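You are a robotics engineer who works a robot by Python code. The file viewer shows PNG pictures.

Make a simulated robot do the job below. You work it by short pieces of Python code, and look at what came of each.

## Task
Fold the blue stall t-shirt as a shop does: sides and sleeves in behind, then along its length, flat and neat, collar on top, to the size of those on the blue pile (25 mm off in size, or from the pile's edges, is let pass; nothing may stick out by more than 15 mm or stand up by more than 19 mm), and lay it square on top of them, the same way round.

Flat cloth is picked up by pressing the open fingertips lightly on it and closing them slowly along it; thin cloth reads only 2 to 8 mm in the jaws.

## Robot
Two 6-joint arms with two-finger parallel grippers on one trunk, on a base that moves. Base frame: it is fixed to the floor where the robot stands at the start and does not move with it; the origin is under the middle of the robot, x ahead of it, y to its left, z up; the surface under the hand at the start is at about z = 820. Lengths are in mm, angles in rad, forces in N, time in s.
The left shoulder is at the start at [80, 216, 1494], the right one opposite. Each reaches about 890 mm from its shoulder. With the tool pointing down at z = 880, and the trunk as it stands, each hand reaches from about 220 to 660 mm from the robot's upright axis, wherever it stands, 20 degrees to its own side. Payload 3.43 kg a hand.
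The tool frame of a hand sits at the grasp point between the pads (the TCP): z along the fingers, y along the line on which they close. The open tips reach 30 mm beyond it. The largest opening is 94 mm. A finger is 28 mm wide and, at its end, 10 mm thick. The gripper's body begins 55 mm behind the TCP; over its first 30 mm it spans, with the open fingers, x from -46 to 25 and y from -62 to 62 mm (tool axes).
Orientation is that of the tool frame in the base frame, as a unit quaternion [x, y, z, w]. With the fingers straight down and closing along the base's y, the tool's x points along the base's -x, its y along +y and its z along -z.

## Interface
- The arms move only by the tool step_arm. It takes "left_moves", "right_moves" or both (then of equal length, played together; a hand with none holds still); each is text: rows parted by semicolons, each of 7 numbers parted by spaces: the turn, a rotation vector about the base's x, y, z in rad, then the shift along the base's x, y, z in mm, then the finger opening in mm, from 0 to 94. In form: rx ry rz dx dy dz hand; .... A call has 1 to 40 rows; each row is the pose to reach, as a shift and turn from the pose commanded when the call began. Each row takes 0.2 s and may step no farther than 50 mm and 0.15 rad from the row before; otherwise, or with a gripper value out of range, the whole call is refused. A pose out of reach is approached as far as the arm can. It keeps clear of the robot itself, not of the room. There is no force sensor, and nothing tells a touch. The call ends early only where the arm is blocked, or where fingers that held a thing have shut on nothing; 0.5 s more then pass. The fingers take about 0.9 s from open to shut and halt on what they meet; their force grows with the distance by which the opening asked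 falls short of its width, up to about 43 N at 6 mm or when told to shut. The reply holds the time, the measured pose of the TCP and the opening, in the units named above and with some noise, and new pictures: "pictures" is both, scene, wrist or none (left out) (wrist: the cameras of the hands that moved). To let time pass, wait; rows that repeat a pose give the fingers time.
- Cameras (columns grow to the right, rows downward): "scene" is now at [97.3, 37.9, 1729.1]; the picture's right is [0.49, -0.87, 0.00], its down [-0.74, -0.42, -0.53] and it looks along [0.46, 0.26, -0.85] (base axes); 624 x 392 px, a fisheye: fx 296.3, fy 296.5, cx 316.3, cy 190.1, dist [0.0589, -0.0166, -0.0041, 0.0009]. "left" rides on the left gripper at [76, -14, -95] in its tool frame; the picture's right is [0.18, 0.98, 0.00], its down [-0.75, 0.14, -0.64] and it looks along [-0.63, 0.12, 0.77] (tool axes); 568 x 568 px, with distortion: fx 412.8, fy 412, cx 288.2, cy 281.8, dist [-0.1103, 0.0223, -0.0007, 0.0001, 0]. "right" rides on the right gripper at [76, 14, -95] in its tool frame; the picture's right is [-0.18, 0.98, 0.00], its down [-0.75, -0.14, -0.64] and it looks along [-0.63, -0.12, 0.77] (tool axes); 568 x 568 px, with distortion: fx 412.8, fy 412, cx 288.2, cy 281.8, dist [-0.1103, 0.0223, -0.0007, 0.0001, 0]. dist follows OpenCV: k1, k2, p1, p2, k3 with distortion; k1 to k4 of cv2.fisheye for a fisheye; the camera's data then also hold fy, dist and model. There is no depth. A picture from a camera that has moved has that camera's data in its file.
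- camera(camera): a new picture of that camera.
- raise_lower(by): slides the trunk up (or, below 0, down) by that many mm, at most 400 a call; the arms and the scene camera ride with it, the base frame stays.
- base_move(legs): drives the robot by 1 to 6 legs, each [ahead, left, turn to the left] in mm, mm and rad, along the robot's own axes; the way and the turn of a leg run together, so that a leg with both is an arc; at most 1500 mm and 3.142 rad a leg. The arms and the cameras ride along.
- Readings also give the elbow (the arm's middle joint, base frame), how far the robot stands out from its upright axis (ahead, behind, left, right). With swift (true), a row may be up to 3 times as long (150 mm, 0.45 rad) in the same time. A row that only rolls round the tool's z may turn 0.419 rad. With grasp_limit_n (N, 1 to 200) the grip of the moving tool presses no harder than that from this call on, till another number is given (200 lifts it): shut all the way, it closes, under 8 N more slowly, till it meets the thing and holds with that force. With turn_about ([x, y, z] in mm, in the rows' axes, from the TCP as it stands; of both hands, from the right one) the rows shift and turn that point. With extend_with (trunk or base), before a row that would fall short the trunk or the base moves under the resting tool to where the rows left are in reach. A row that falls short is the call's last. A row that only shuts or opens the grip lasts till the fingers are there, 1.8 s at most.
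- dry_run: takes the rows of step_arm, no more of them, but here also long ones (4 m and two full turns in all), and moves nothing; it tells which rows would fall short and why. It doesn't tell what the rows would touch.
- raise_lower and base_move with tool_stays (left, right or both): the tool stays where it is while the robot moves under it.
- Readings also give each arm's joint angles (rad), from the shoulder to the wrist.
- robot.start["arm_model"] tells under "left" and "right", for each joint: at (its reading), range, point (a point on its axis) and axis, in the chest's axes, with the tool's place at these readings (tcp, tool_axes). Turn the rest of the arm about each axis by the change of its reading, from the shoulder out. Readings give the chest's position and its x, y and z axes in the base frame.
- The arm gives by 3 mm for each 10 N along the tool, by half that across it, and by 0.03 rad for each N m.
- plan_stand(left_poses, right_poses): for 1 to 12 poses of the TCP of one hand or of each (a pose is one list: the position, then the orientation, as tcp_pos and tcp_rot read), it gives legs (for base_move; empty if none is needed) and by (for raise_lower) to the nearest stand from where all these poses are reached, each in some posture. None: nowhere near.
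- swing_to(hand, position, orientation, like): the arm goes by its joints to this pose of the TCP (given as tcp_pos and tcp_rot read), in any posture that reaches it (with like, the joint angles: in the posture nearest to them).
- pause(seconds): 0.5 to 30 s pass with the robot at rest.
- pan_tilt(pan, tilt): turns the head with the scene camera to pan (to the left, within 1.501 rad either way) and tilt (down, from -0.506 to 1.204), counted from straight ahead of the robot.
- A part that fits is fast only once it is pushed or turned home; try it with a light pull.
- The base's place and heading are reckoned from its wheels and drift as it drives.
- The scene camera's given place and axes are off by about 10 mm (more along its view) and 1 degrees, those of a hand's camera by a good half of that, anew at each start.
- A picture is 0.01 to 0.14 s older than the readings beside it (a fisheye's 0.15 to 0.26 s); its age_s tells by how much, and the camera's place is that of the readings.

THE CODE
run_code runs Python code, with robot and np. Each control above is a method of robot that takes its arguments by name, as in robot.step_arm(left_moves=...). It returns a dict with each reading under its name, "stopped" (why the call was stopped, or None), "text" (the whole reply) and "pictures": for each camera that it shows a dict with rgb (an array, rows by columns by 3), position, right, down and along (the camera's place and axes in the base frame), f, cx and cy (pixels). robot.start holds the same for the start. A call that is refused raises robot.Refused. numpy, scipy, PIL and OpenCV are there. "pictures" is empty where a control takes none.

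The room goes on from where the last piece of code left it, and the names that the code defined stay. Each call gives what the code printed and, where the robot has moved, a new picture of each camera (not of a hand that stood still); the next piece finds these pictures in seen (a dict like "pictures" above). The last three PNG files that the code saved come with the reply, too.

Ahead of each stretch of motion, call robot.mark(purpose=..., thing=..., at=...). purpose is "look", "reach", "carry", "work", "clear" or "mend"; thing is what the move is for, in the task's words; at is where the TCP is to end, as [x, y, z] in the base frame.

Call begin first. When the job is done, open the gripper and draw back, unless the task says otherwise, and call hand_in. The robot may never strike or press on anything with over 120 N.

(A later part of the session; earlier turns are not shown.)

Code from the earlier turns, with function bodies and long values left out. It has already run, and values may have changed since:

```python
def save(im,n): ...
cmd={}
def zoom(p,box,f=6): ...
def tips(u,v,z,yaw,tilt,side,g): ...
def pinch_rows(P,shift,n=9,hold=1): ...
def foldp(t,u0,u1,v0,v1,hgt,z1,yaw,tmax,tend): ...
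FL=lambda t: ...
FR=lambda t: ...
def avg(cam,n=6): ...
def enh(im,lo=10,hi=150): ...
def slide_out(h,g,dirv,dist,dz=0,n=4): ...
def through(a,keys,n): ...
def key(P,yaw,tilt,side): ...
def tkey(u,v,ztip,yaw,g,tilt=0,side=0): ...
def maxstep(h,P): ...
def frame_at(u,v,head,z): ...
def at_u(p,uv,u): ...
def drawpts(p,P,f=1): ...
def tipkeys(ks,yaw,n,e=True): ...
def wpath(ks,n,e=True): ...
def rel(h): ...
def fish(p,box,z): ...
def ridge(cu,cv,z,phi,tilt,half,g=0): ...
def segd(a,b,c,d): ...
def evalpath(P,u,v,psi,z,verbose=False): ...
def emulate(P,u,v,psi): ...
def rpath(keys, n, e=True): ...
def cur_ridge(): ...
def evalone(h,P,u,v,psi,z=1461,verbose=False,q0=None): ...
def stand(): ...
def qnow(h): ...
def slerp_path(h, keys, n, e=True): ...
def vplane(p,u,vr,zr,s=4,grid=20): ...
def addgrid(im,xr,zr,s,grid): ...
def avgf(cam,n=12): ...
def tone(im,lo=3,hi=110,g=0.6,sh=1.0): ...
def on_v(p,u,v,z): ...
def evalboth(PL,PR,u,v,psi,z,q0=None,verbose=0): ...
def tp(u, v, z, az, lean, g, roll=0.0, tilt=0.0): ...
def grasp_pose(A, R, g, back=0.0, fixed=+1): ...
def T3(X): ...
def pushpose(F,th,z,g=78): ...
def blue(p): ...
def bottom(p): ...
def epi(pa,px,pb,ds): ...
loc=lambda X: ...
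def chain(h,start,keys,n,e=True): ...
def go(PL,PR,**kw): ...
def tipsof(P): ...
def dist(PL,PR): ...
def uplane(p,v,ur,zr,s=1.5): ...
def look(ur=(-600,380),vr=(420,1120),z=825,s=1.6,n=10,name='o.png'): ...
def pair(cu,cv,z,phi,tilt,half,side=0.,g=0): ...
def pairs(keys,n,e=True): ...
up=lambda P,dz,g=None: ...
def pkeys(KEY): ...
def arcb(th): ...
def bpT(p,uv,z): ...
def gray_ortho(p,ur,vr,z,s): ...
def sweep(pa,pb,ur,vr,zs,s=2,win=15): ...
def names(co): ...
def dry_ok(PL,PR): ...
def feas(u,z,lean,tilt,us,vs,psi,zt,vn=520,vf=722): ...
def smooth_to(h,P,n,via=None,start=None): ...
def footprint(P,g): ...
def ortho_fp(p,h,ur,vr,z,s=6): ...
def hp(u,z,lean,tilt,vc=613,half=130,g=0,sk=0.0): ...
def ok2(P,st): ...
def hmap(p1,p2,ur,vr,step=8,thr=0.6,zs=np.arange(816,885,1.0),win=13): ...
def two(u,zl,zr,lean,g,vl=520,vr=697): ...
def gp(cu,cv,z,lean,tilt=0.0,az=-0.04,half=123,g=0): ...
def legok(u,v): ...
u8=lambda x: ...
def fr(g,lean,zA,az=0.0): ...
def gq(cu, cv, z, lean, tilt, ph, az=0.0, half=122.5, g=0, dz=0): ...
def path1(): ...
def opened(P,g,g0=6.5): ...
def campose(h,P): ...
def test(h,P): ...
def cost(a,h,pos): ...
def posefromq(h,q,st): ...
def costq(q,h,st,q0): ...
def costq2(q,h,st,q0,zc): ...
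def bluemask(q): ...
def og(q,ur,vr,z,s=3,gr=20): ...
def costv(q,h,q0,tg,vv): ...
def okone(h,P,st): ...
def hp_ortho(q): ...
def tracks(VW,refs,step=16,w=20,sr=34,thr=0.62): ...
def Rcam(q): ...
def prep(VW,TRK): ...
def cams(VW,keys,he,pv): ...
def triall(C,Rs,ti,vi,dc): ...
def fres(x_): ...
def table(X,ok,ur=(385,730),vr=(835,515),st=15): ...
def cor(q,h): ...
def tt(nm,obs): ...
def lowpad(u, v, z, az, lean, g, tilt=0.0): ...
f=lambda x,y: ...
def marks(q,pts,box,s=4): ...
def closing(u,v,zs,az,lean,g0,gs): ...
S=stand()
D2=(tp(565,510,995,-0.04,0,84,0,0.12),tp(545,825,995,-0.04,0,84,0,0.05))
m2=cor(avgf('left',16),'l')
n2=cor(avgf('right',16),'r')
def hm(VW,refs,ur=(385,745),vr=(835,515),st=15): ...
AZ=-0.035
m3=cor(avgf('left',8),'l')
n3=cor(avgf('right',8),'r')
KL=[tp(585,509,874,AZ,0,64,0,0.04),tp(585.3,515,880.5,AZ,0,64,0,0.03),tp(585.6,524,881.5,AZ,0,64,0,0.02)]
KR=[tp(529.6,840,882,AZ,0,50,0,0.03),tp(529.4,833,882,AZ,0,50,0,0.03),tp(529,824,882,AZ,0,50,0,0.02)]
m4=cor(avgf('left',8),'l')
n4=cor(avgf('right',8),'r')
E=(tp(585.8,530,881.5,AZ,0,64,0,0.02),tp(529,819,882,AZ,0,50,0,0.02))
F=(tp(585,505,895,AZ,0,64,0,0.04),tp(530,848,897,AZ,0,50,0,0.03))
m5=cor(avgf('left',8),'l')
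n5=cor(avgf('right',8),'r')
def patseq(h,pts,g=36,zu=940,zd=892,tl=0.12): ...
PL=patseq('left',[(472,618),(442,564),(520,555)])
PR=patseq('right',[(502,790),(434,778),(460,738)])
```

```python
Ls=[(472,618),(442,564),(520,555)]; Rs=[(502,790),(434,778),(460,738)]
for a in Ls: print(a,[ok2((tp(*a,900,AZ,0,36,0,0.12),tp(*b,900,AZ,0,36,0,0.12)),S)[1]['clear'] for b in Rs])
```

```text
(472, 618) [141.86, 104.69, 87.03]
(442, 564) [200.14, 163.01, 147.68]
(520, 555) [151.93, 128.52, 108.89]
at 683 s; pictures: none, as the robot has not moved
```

```python
PL=patseq('left',[(472,618),(442,564),(520,555)]); PR=patseq('right',[(502,790),(460,738),(436,780)])
print(evalboth(PL,PR,*S)[0])
robot.mark(purpose='work',thing='fold end of the blue t-shirt, patted flat',at=[float(a) for a in PR[-1][0]])
r=go(PL,PR)
E1=(tp(490,535,1020,AZ,-0.1,84,0,0.18),tp(465,770,1020,AZ,-0.1,84,0,0.1))
V1=(tp(520,555,938,AZ,0,38,0,0.12),tp(436,780,938,AZ,0,38,0,0.12))
PL=slerp_path('left',[V1[0],E1[0]],9); PR=slerp_path('right',[V1[1],E1[1]],9)
robot.mark(purpose='clear',thing='fold end of the blue t-shirt',at=[float(a) for a in PR[-1][0]])
r=go(PL,PR); m6=cor(avgf('left',16),'l'); n6=cor(avgf('right',16),'r')
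PL=smooth_to('left',D2[0],5); PR=smooth_to('right',tp(540,815,995,AZ,0,84,0,0.05),5)
robot.mark(purpose='look',thing='flatness and width of the folded blue t-shirt',at=[float(a) for a in PR[-1][0]])
r=go(PL,PR); m7=cor(avgf('left',16),'l'); n7=cor(avgf('right',16),'r')
G=hm({'l1':m6,'l2':m7,'r1':n6,'r2':n7},['l1','l2','r1'])
save(np.vstack([np.hstack([tone(q['rgb'],lo=3,hi=170,g=0.7,sh=0.5)[:400] for q in qq]) for qq in ((m6,n6),(m7,n7))]),'b.png')
save(np.vstack([og(m2,(380,770),(495,580),890,3.5),og(m7,(380,770),(495,580),890,3.5),og(n2,(380,770),(770,845),890,3.5),og(n7,(380,770),(770,845),890,3.5)]),'n.png')
for q in (m6,m7,n6,n7): print(T3(q['position']))
```

```text
{'err': 0.0, 'clear': 120.57, 'q5': 0.23, 'q5min': 1.29, 'elb': 220.53, 'q3min': 0.75, 'q3max': 1.89, 'q4': 0.09, 'q6': 0.94, 'dq': 0.12}
every row is in reach
t 691.3 stopped None chest z 1501.0 base [464.9, -565.6, 0.886]
  left uvz [520.8 550.6 923.1] grip 36.2 err [-0.5 -1.   1.3] rot err 0.004 q [-0.65 -0.04  1.7  -0.02 -1.53  0.11] elb z 1138.0
  right uvz [436.5 775.1 923.8] grip 36.0 err [-1.  -0.9  2. ] rot err 0.005 q [-0.36  0.61  0.76 -0.1  -1.3   0.92] elb z 1226.0
every row is in reach
t 693.6 stopped None chest z 1500.9 base [464.9, -565.6, 0.886]
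  left uvz [ 493.4  528.7 1049.4] grip 84.1 err [-0.7 -0.7  0.1] rot err 0.007 q [-0.65 -0.08  2.13 -0.14 -1.88  0.06] elb z 1137.0
  right uvz [ 468.5  766.4 1050.1] grip 84.1 err [-0.2 -0.7  0.4] rot err 0.002 q [-0.3   0.44  1.45 -0.   -1.74  0.83] elb z 1188.0
every row is in reach
t 695.0 stopped None chest z 1500.9 base [464.9, -565.6, 0.886]
  left uvz [ 566.5  505.9 1024.6] grip 84.1 err [ 0.1 -1.6 -0.2] rot err 0.005 q [-0.83 -0.1   2.07 -0.04 -1.87  0.26] elb z 1137.0
  right uvz [ 540.8  812.7 1025.3] grip 84.1 err [-0.5 -1.   0.3] rot err 0.006 q [-0.14  0.45  1.36 -0.02 -1.77  0.67] elb z 1191.0
resid 0.06
     385  400  415  430  445  460  475  490  505  520  535  550  565  580  595  610  625  640  655  670  685  700  715  730
835    .  876    .    .    .    .    .    .    .    .    .    .    .    .    .    .    .    .    .    .    .    .    .    .
820    .  888  910    .    .    .    .    .    .    .    .    .    .    .    .    .    .    .    .    .    .    .    .    .
805    .  900  908    .    .  919  919  919  919    .    .    .    .    .    .    .    .    .    .    .    .    .    .    .
790    .    .  914  916  917  917  918  918  914  910  911  912  912  914  915  914  913  910  910  911    .    .    .    .
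775    .    .  913  915  915  914  913  912  909  907  906  907  908  911  913  912  911  910  909  911    .    .    .    .
760    .    .  911  913  915  914  911  909  908  907  906  906  906  907  908  911  911  910  909    .    .    .    .    .
745    .    .    .  914  915  914  912  910  910  910  910  910  909  909    .  910  910  910    .    .    .    .    .    .
730    .    .    .  913  912  912  909  909  908  909  907  906  909  909    .    .    .    .    .    .    .    .    .    .
715    .    .    .    .  905  905  906  905  904  904  902  901    .    .    .    .    .    .    .    .    .    .    .    .
700    .    .    .    .    .  906  907  908  907  905  901  899    .    .    .    .    .    .    .    .    .    .    .    .
685    .    .    .    .    .  906  909  910  910  908  905    .    .    .    .    .    .    .    .    .    .    .    .    .
670    .    .    .    .    .  906  911  913  911  909  906    .    .    .    .    .    .    .    .    .    .    .    .    .
655    .    .    .    .    .    .  915  915  912  909  907    .    .    .    .    .    .    .    .    .    .    .    .    .
640    .    .    .    .    .    .  916  916  911  908  908    .    .    .    .    .    .    .    .    .    .    .    .    .
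625    .    .    .    .    .    .    .  916  914  914  910    .    .    .    .  906  906    .    .    .    .    .    .    .
610    .    .    .    .    .    .    .  916  915  914    .    .    .    .  907  908  908    .    .    .    .    .    .    .
595    .    .    .    .    .    .    .  915  914  913    .    .    .  905  906  907  908    .    .    .    .    .    .    .
580    .    .  910  910    .    .    .  913  913  913  912  910  909  906  906  908  908    .    .    .    .    .    .    .
565    .    .  909  909    .    .    .  912  913  913  913  911  910  908  909  908  908    .    .    .    .    .    .    .
550    .    .  909  910  910  911  911  909  911  912  912  911  912  912  910  908    .    .    .    .    .    .    .    .
535    .    .  909  910  910  910  911  908  909  910  910  910  910    .    .  906    .    .    .    .    .    .    .    .
520    .    .    .    .    .    .    .    .  906    .    .    .    .    .    .    .    .    .    .    .    .    .    .    .
median 910.0 max 919.4
[ 511.2  437.9 1126.2]
[ 575.2  420.1 1108.3]
[ 461.1  682.6 1139.7]
[ 524.2  734.4 1118.6]
at 695 s; pictures: scene, right, left, b.png, n.png
```

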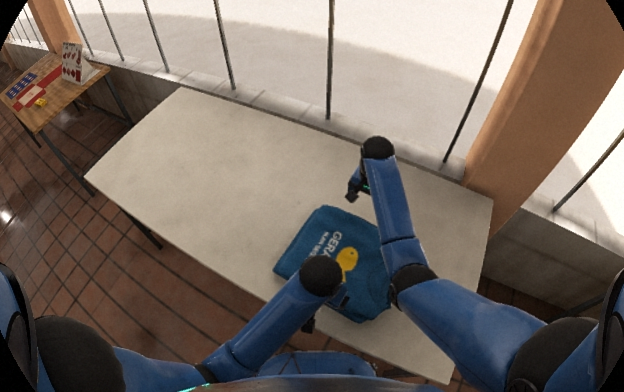

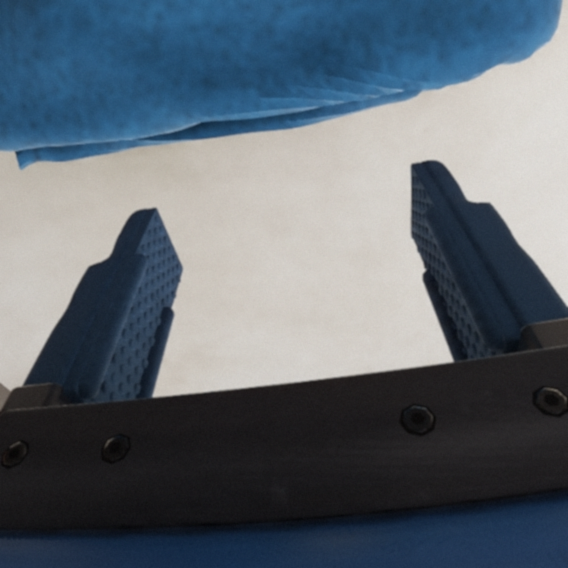

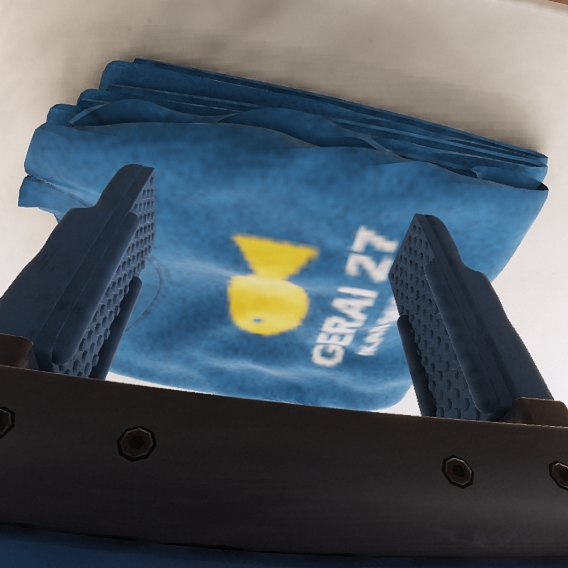

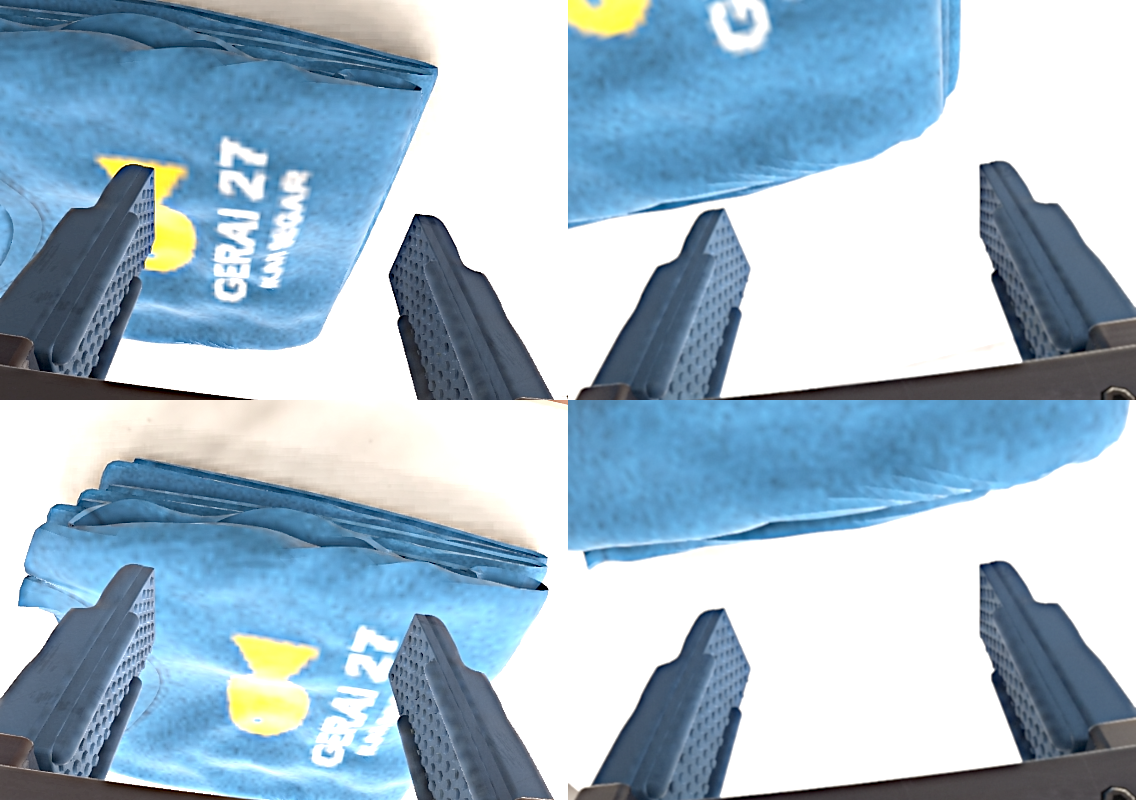

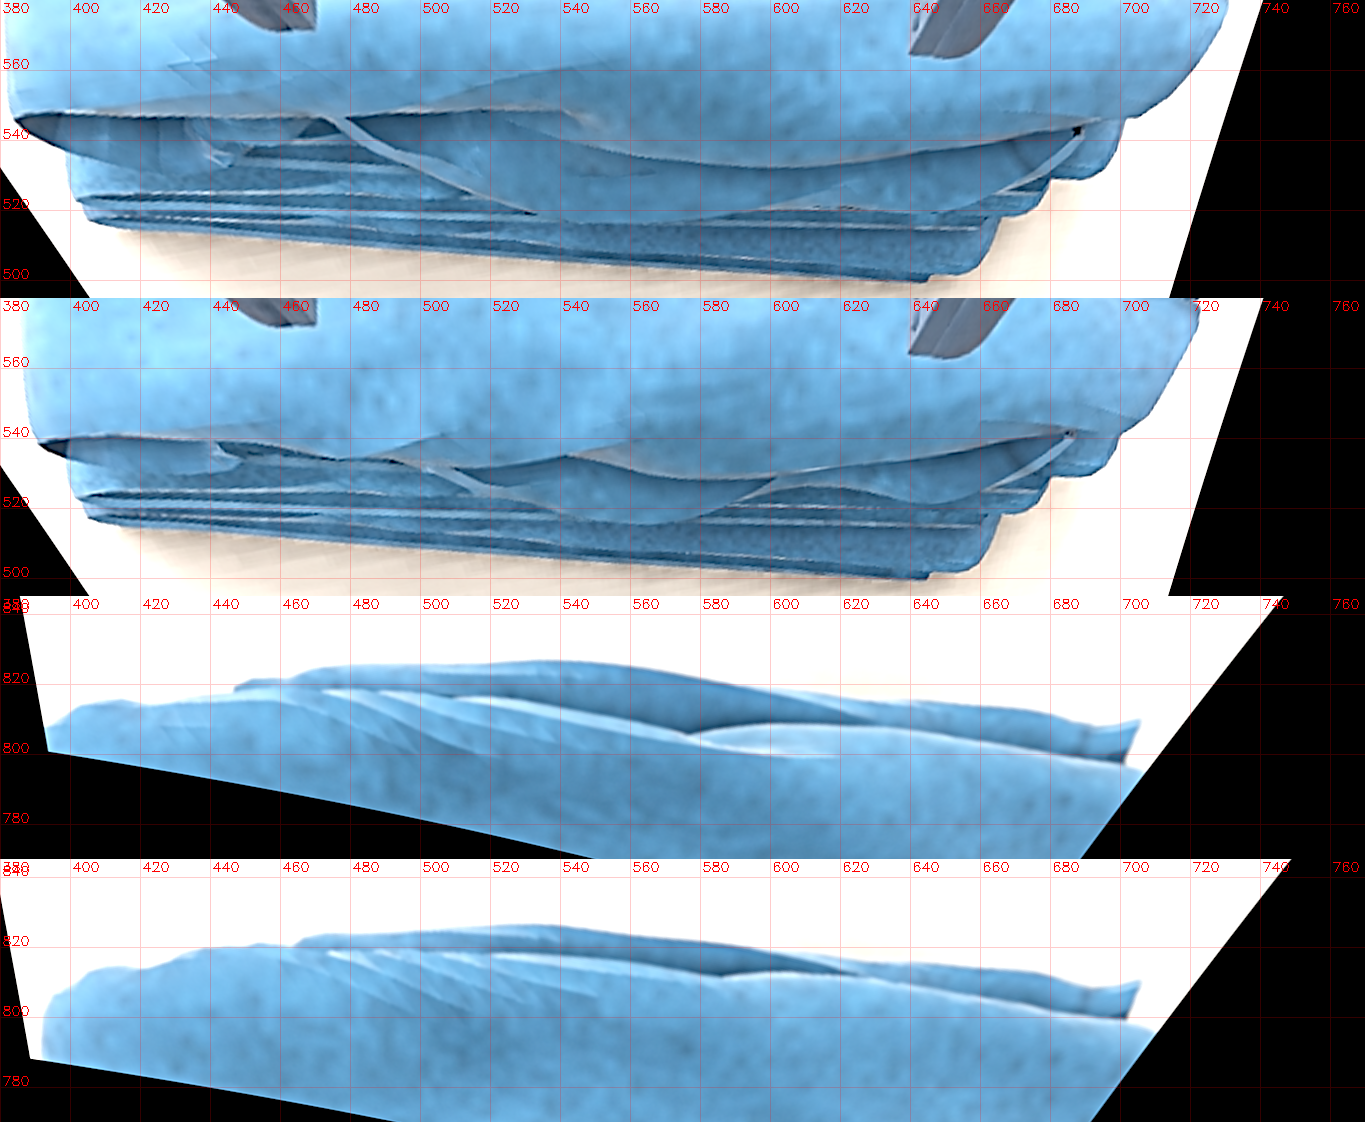

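```python
def lead(u,v,z,tl,g):
    # left fingers, given by their leading (+v) tip edge
    return tp(u,v-13*np.cos(tl),z-13*np.sin(tl),AZ,0,g,0,tl)
TL=0.3
KL0=[tp(563,497,935,AZ,0,30,0,0.22),lead(562,511,870,TL,22)]
KR0=[tp(531,850,940,AZ,0,32,0,0.03),tp(529,850,882,AZ,0,26,0,0.02)]
PL=slerp_path('left',KL0,9); PR=slerp_path('right',KR0,9)
KL1=[lead(562.3,522,870.5,TL,22),lead(562.6,530,873,TL,22),lead(562.8,534,881,TL,22),lead(563.2,546,885,TL,22)]
KR1=[tp(528.6,838,882,AZ,0,26,0,0.02),tp(528.3,831,881.5,AZ,0,26,0,0.02),tp(528.1,825,881.5,AZ,0,26,0,0.01),tp(527.8,815,881.5,AZ,0,26,0,0.0)]
PL+=chain('left',PL[-1],KL1,12); PR+=chain('right',PR[-1],KR1,12)
print(evalboth(PL,PR,*S)[0])
for P in PL[8:]:
    c=np.array([T3(P[0]+P[1].apply([x,y,30])) for x in np.linspace(-14,14,29) for y in (-21,21)]); m=c[:,1]>534
    print(c[c[:,1].argmax()].round(1), c[m,2].min().round(1) if m.any() else None)
robot.mark(purpose='work',thing='two side lobes of the folded blue t-shirt',at=[float(a) for a in PR[-1][0]])
```

```text
{'err': 0.0, 'clear': 177.49, 'q5': 0.19, 'q5min': 1.25, 'elb': 232.66, 'q3min': 0.62, 'q3max': 2.07, 'q4': 0.11, 'q6': 0.69, 'dq': 0.1}
[541.5 512.6 870.5] None
[541.6 514.7 870.5] None
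[541.6 517.5 870.6] None
[541.7 520.8 870.8] None
[541.8 524.6 871.1] None
[542.  529.  872.2] None
[542.1 532.3 874.2] None
[542.2 534.  878.6] None
[542.3 536.1 881.8] 881.3
[542.4 539.  883.6] 882.1
[542.5 542.2 884.8] 882.3
[542.6 545.2 885.4] 882.0
[542.7 547.6 885.5] 881.4
at 695 s; pictures: none, as the robot has not moved
```

```python
PL+=[PL[-1]]; PR+=[PR[-1]]
r=go(PL,PR)
m8=cor(avgf('left',6),'l'); n8=cor(avgf('right',6),'r')
FL=[lead(562.6,528,887,TL,22),tp(564,503,945,AZ,0,40,0,0.2),tp(565,510,995,AZ,0,84,0,0.12)]
FR=[tp(528.5,838,884,AZ,0,26,0,0.02),tp(532,846,945,AZ,0,40,0,0.03),tp(540,815,995,AZ,0,84,0,0.05)]
PL=slerp_path('left',FL,12); PR=slerp_path('right',FR,12)
robot.mark(purpose='clear',thing='sides of the folded blue t-shirt',at=[float(a) for a in PR[-1][0]])
r=go(PL,PR); m9=cor(avgf('left',16),'l'); n9=cor(avgf('right',16),'r')
save(np.vstack([np.hstack([tone(q['rgb'],lo=3,hi=170,g=0.7,sh=0.5)[:400] for q in qq]) for qq in ((m8,n8),(m9,n9))]),'b.png')
save(np.vstack([og(m7,(380,770),(495,580),890,3.5),og(m9,(380,770),(495,580),890,3.5),og(n7,(380,770),(770,845),890,3.5),og(n9,(380,770),(770,845),890,3.5)]),'n.png')
```

```text
every row is in reach
t 699.7 stopped None chest z 1500.9 base [464.9, -565.6, 0.886]
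  left uvz [563.4 523.6 910.2] grip 22.1 err [-1.  -0.6  0.4] rot err 0.006 q [-0.83 -0.18  1.77 -0.1  -1.31  0.31] elb z 1138.0
  right uvz [528.6 814.3 912.3] grip 26.1 err [-0.3 -1.   0.8] rot err 0.004 q [-0.15  0.55  0.84  0.   -1.39  0.68] elb z 1211.0
every row is in reach
t 702.5 stopped None chest z 1500.9 base [464.9, -565.6, 0.886]
  left uvz [ 565.4  506.  1025.3] grip 84.1 err [-0.2 -0.6  0.5] rot err 0.004 q [-0.82 -0.1   2.08 -0.04 -1.86  0.27] elb z 1137.0
  right uvz [ 540.9  812.4 1025.9] grip 84.1 err [-0.7 -1.2  0.9] rot err 0.005 q [-0.14  0.45  1.36 -0.03 -1.77  0.67] elb z 1191.0
at 703 s; pictures: scene, b.png, n.png
```

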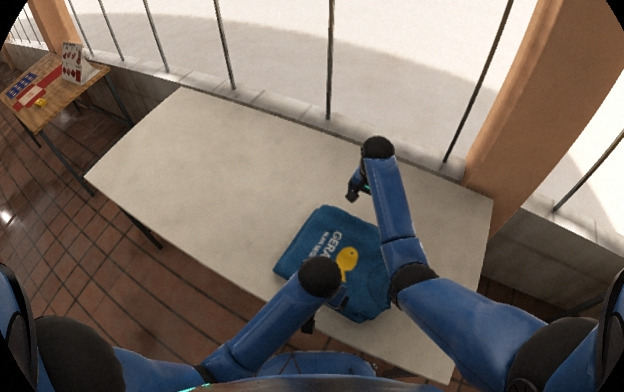

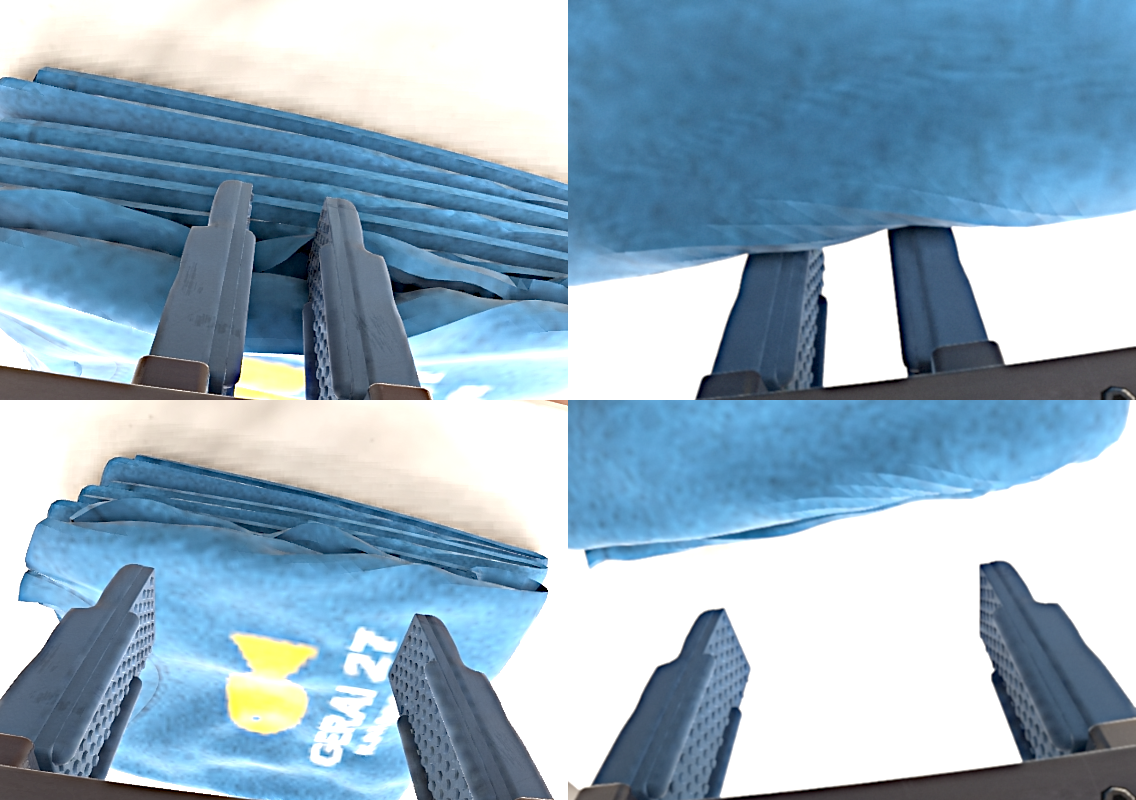

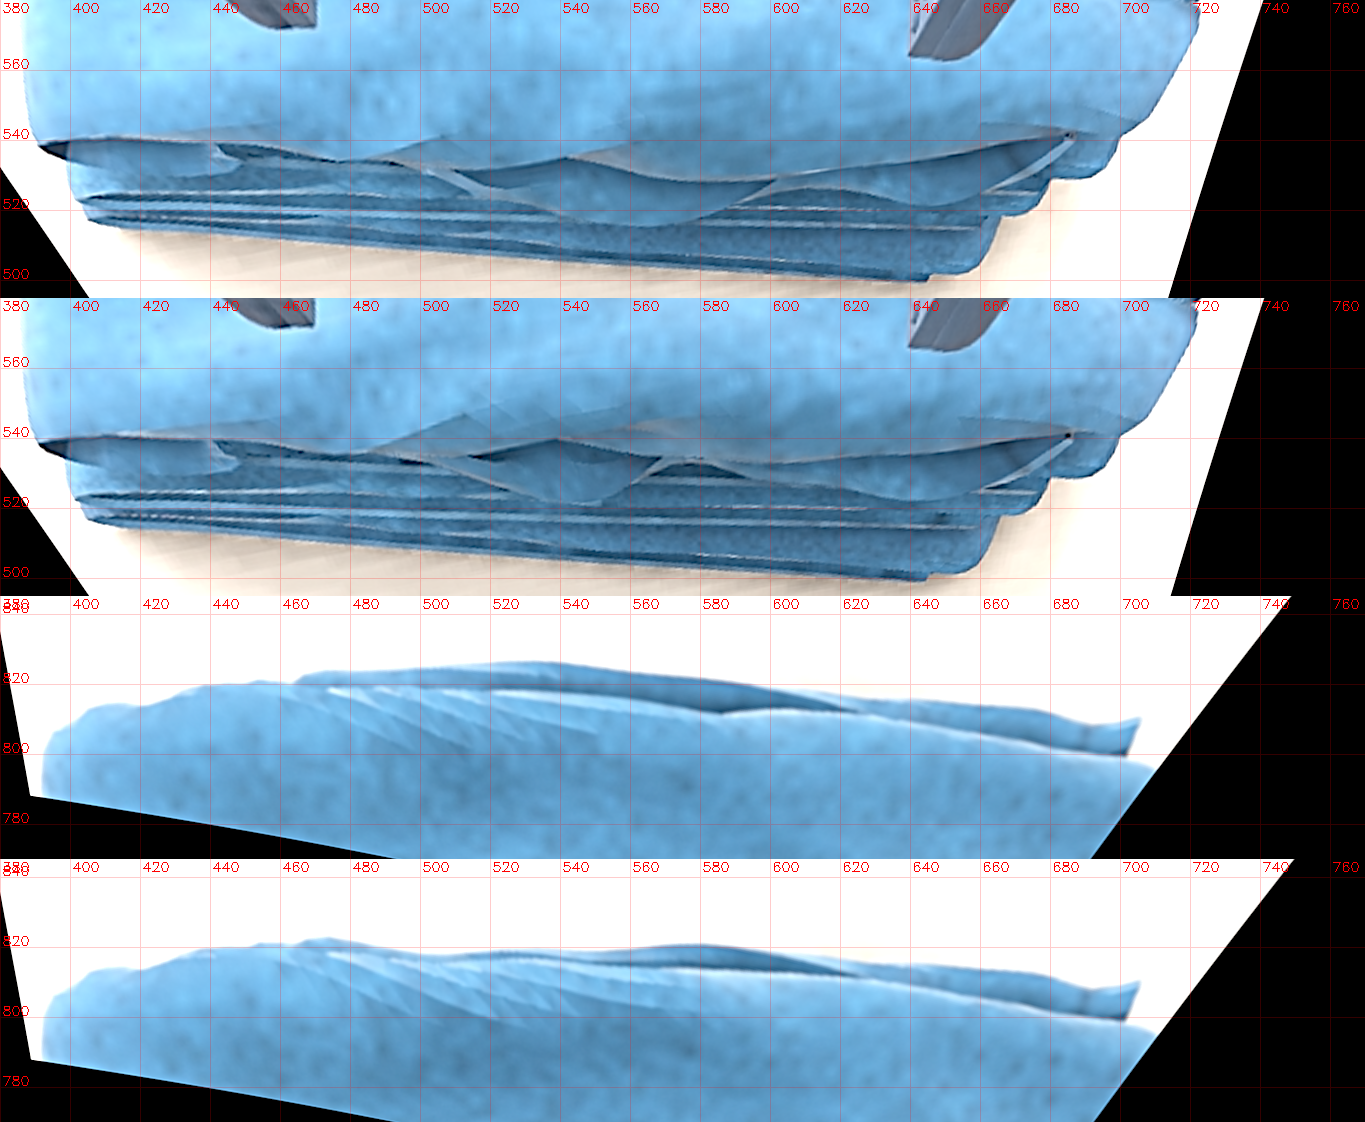

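```python
for E in [(tp(640,545,1045,AZ,-0.1,94,0,0.25),tp(665,790,1050,AZ,-0.05,94,0,0.2)),(tp(640,560,1045,AZ,0,94,0,0.3),tp(690,800,1050,AZ,-0.05,94,0,0.2))]:
    PL=smooth_to('left',E[0],6); PR=smooth_to('right',E[1],6); print(evalboth(PL,PR,*S)[0],dry_ok(PL,PR))
```

```text
{'err': 0.0, 'clear': 124.09, 'q5': 0.07, 'q5min': 1.79, 'elb': 193.74, 'q3min': 1.44, 'q3max': 2.07, 'q4': 0.24, 'q6': 0.66, 'dq': 0.13} (False, "left hand would fall short: row 5, 6 (row 5: the arm would meet the robot's body; short by 12.0 mm and 0.017 rad; no clear posture reaches the last pose from here; it does with the base -71.0 mm ahead and -71.0 to the left; it does with the tool turned by [-0.471, -0.175, -0.122] rad about the base axes; with extend_with the robot looks for a place from which the rows are in reach)\nleft hand would fall short: row 5, 6 (row 5: the arm would meet the robot's body; short by 12.0 mm and 0.017 rad; no clear posture reaches the last pose from here; it does with the base -71.0 mm ahead and -71.0 to the left; it does with the tool turned by [-0.471, -0.175, -0.122] rad about the base axes; with extend_with the robot looks for a place from which the rows are in reach)")
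{'err': 0.0, 'clear': 147.04, 'q5': 0.1, 'q5min': 1.79, 'elb': 200.97, 'q3min': 1.44, 'q3max': 2.07, 'q4': 0.15, 'q6': 0.65, 'dq': 0.13} (True, 'every row is in reach\nevery row is in reach')
at 703 s; pictures: scene
```

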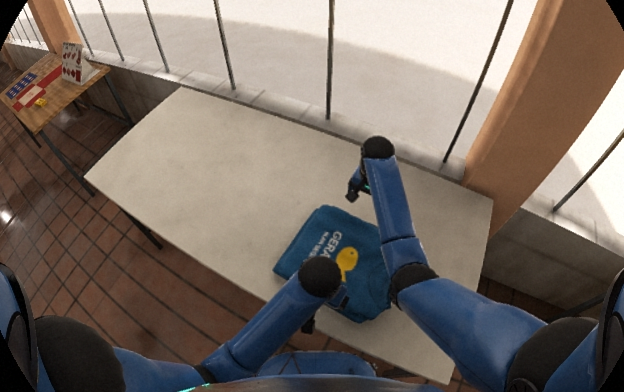

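```python
robot.mark(purpose='clear',thing='folded blue t-shirt on the pile',at=[float(a) for a in PR[-1][0]])
r=go(PL,PR); m10=cor(avgf('left',16),'l'); n10=cor(avgf('right',16),'r'); s10=avgf('scene',12)
G=hm({'l1':m9,'l2':m10,'r1':n9,'r2':n10},['l1','l2','r1','r2'],ur=(385,760))
save(np.vstack([np.hstack([tone(q['rgb'],lo=3,hi=170,g=0.7,sh=0.5)[:400] for q in qq]) for qq in ((m9,n9),(m10,n10))]),'b.png')
save(np.vstack([og(m10,(380,770),(495,780),895,3.5),og(n10,(380,770),(740,845),890,3.5)]),'n.png')
for q in (m10,n10): print(T3(q['position']))
```

```text
every row is in reach
t 704.2 stopped None chest z 1500.9 base [464.9, -565.6, 0.886]
  left uvz [ 638.9  549.5 1072.8] grip 94.0 err [-1.9  0.5 -0.9] rot err 0.011 q [-1.01  0.04  2.06 -0.15 -1.85  0.42] elb z 1141.0
  right uvz [ 692.3  793.2 1080.5] grip 94.0 err [-0.4 -1.   1.1] rot err 0.001 q [ 0.11  0.16  1.96 -0.03 -1.91  0.4 ] elb z 1149.0
resid 0.04
     385  400  415  430  445  460  475  490  505  520  535  550  565  580  595  610  625  640  655  670  685  700  715  730  745
835    .    .    .    .    .    .    .    .    .    .    .    .    .    .    .    .    .    .    .    .  909  909    .    .    .
820    .    .    .    .    .    .    .    .    .    .    .    .    .    .    .    .    .    .    .    .    .  896  895    .    .
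805    .    .    .    .    .    .    .    .    .    .    .    .    .    .    .    .    .    .    .    .    .  896  896    .    .
790    .    .    .    .    .    .    .    .  917  916  913  911  914  914  915  913  912  911  910  910    .    .    .    .    .
775    .    .    .    .    .    .    .    .  916  912  910  909  908  910  912  912  912  911  909  909    .    .    .    .    .
760    .    .    .    .    .    .    .    .    .  908  907  907  907  907  908  910  911  910  909  907    .    .    .    .    .
745    .    .    .    .    .    .    .    .    .  909  910  910  909  909  910  910  910  908  906    .    .    .    .    .    .
730    .    .    .    .    .    .    .    .    .  908  907  906  907  907  909  909  908  903  903    .    .    .    .    .    .
715    .    .    .    .    .    .    .    .    .  904  902  900  900  902  904  904  899  897  898    .    .    .    .    .    .
700    .    .    .    .    .    .    .    .    .  904  901  899  899  901  902  898  895  893    .    .    .    .    .    .    .
685    .    .    .    .    .    .    .    .    .  905  905  898  898  901  896  892  891  892    .    .    .    .    .    .    .
670    .    .    .    .    .    .  914    .    .  906  905    .    .  893  893  891  892  892    .    .    .    .    .    .    .
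655    .    .    .    .    .    .  915  915  913  910  906  905    .  894  894  893  894  894    .    .    .    .    .    .    .
640    .    .    .    .    .    .  915  915  913  908  907  910  910  904  897    .  896    .    .    .    .    .    .    .    .
625    .    .    .    .    .    .    .  915  915  914  911  912  910  909  908  907  906    .    .    .    .    .    .    .    .
610    .    .    .    .    .    .    .  916  915  915    .  912  910  909  908  908  908    .    .    .    .    .    .    .    .
595    .    .    .    .    .    .    .  914  914  913    .  908  908  908  908  908  908    .    .    .    .    .    .    .    .
580    .    .    .    .    .    .    .  914  914  914  913  910  909  909  908  908  908    .    .    .  903  902  900    .    .
565    .    .    .    .    .    .    .  913  914  915  915  914  913  912  911  910  909    .    .    .  904  901    .    .    .
550    .    .    .    .    .    .    .  914  914  915  915  916  917  917  915  913  912    .    .    .    .    .    .    .    .
535    .    .    .    .    .    .    .    .  913  914    .  917  918    .    .    .    .    .    .    .    .    .    .    .    .
520    .    .    .    .    .    .    .    .    .    .    .    .    .    .    .    .    .    .    .    .    .    .    .    .    .
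median 908.8 max 917.5
[ 647.9  450.8 1140.8]
[ 680.   701.2 1160.7]
at 704 s; pictures: scene, right, left, b.png, n.png
```

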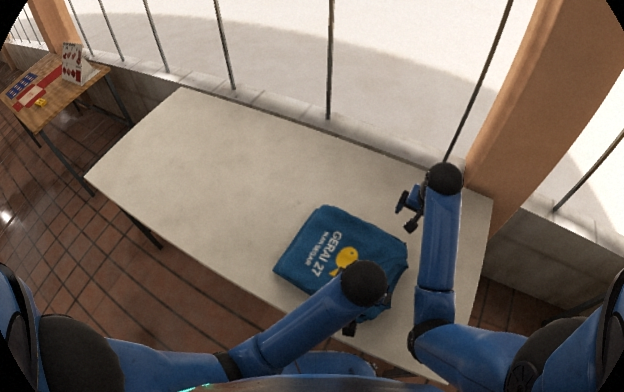

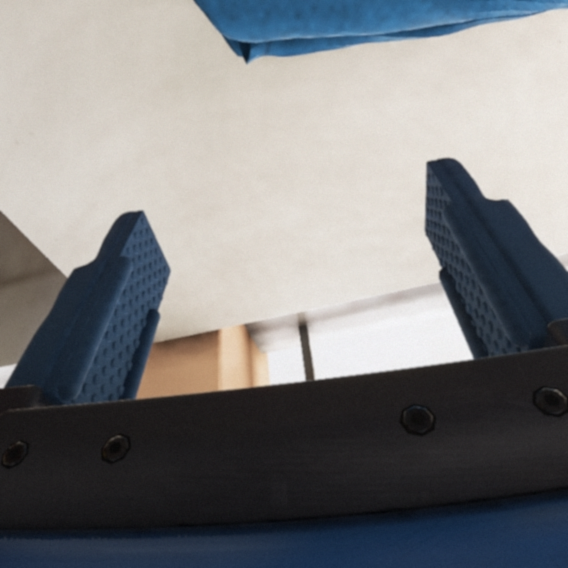

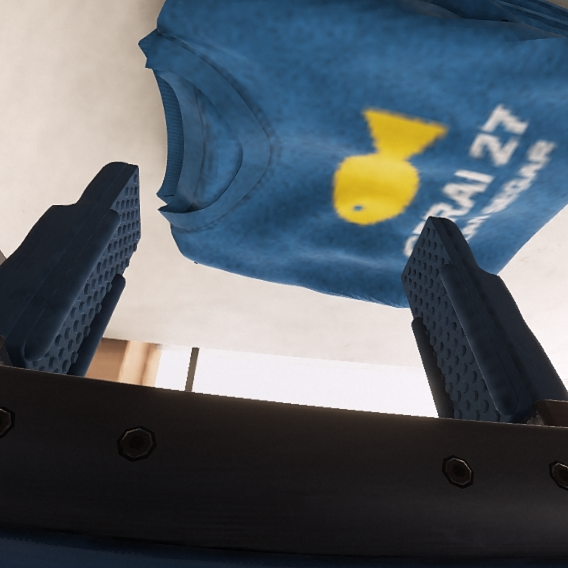

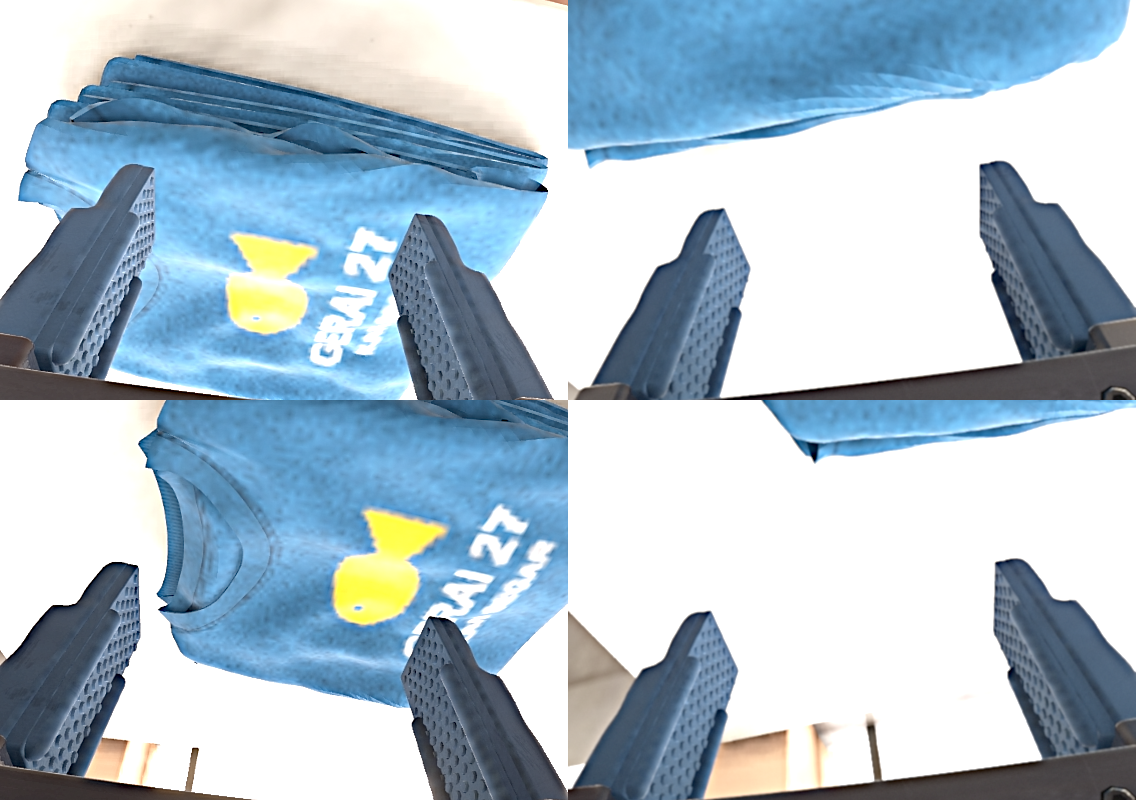

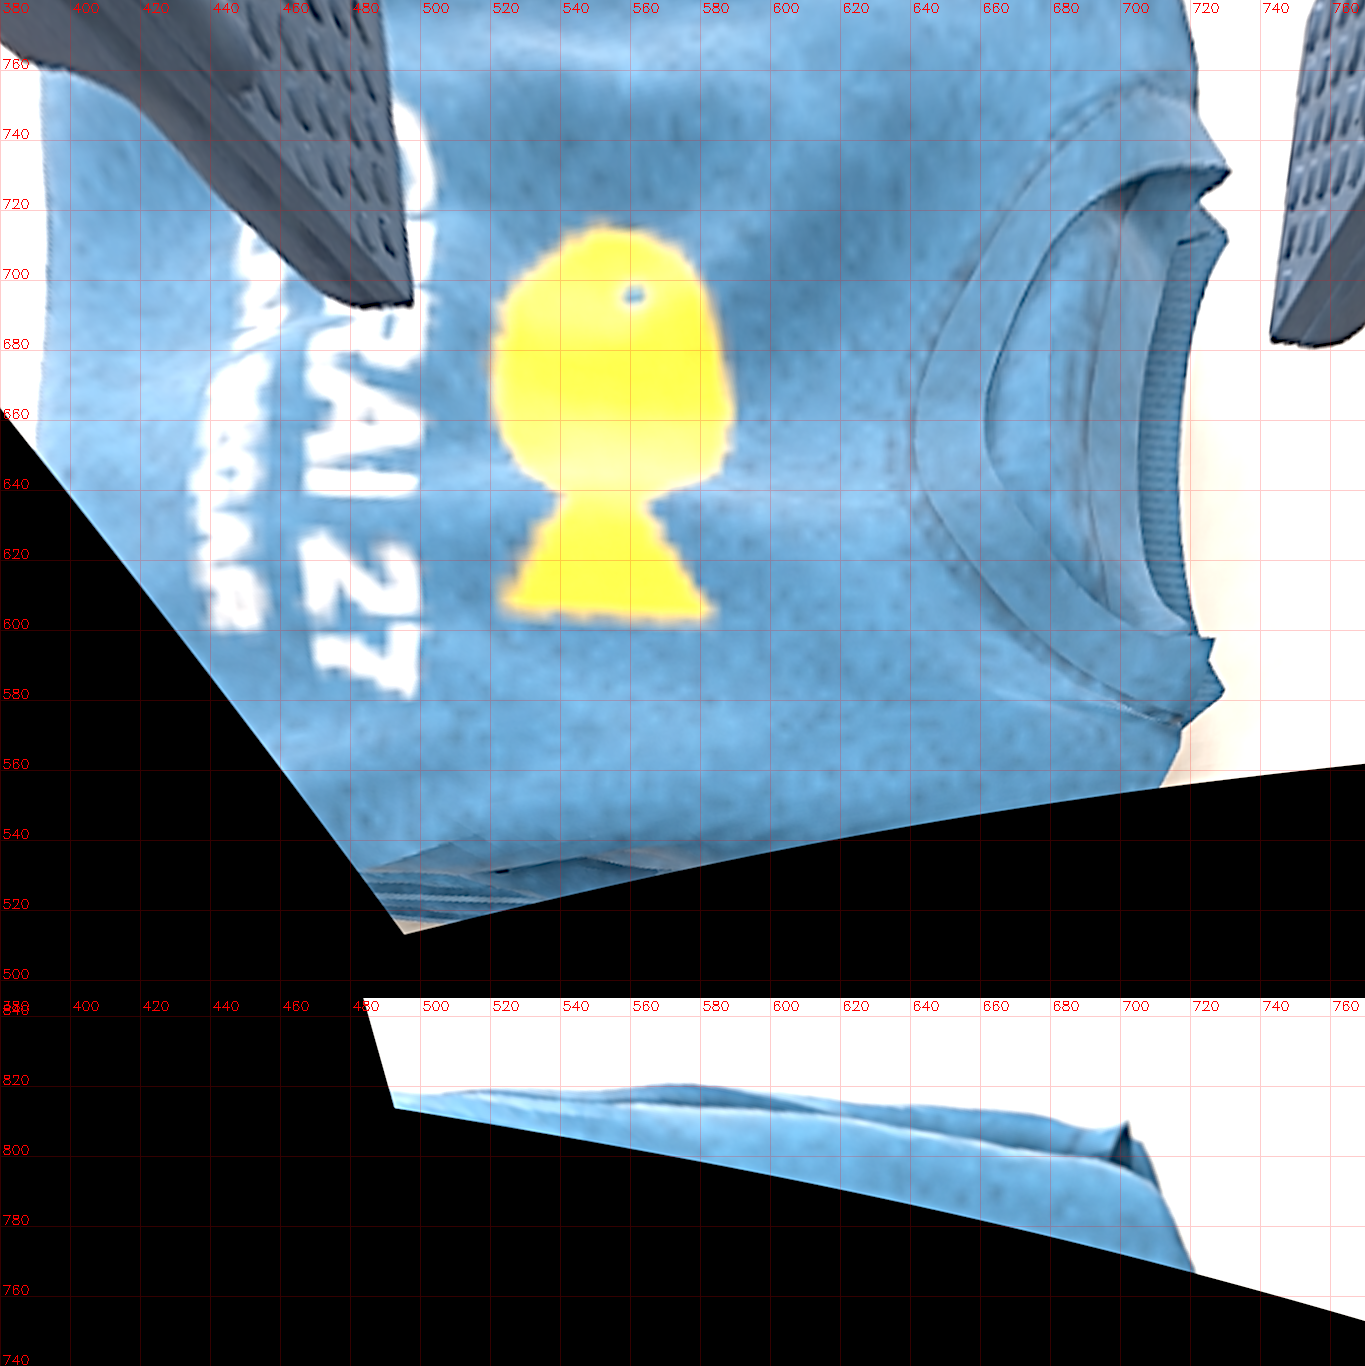

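```python
p=avgf('scene',12)
save(np.array(__import__('PIL.Image').Image.fromarray(u8(p['rgb'])).resize((1248,784))),'a.png')
for nm,px,z in [('my far tip',(159,208),886),('pile far tip',(156,196),864),('my near tip',(144,68),907),('pile near tip',(138,43),864)]: print(nm,bpT(m10,px,z).round(1))
save(np.hstack([og(q,(350,450),(510,840),895,3.2,20) for q in (m6,m9,n6,n9)]),'f.png')
for q in (m6,m9,n6,n9): print(T3(q['position']))
```

```text
my far tip [733.3 739.5]
pile far tip [741.9 747.8]
my near tip [723.8 591.4]
pile near tip [739.9 599.2]
[ 511.2  437.9 1126.2]
[ 573.9  419.7 1108.8]
[ 461.1  682.6 1139.7]
[ 524.2  733.9 1119. ]
at 704 s; pictures: a.png, f.png
```

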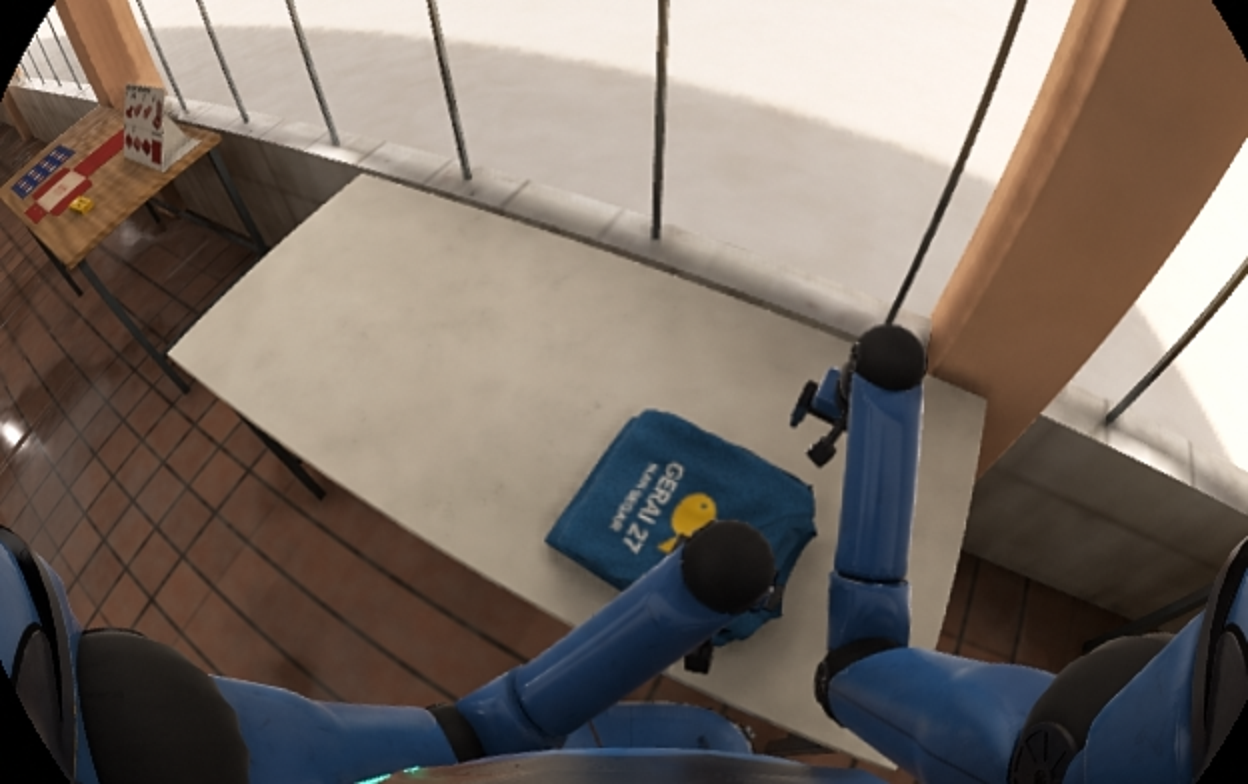

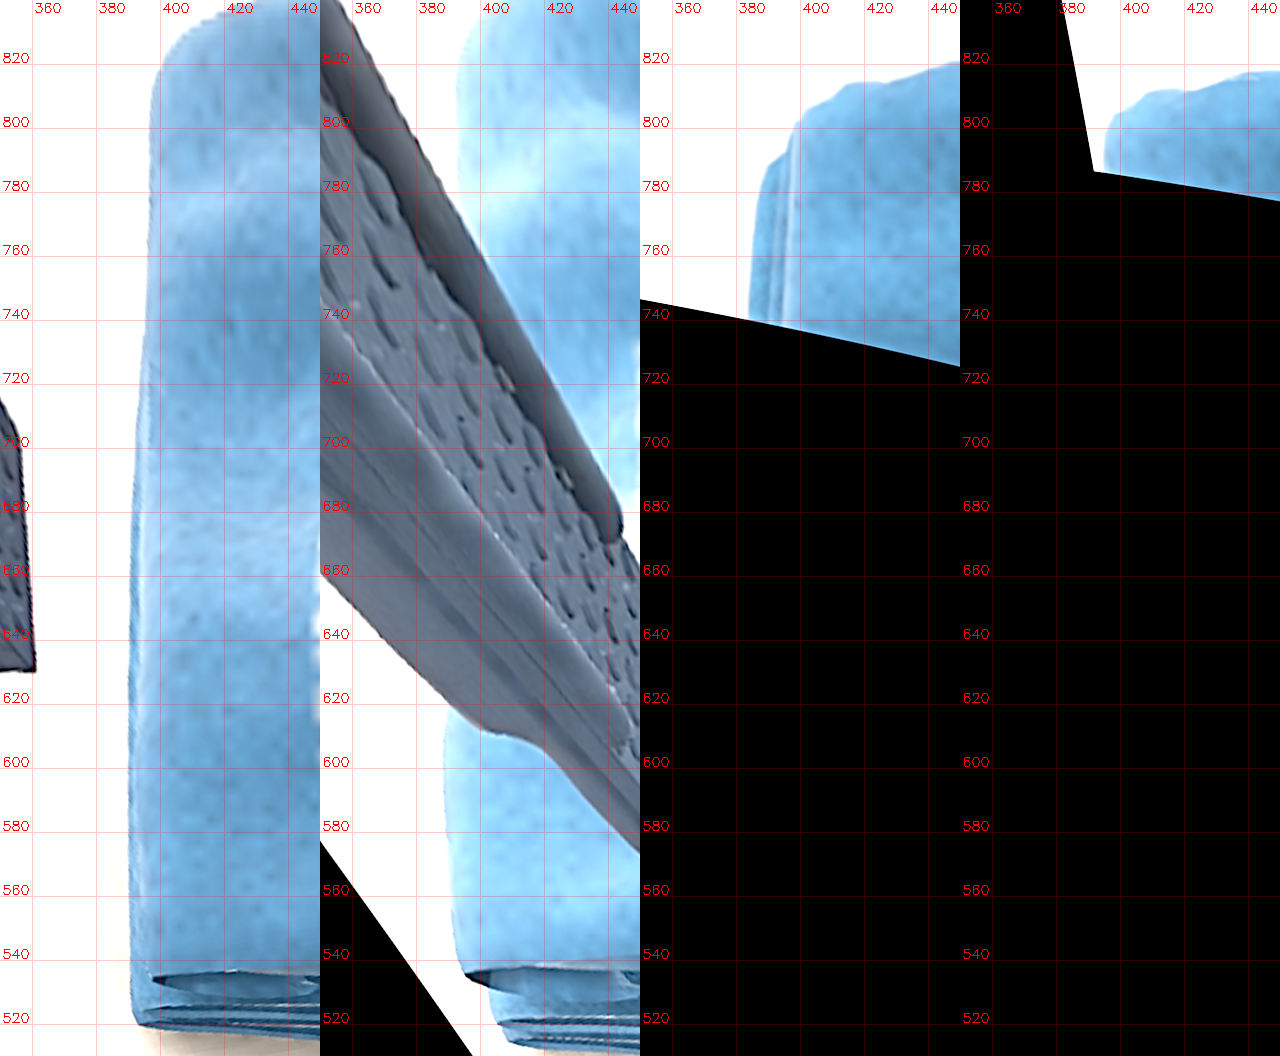

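Request:
hand_in()

```text
Handed in.
```

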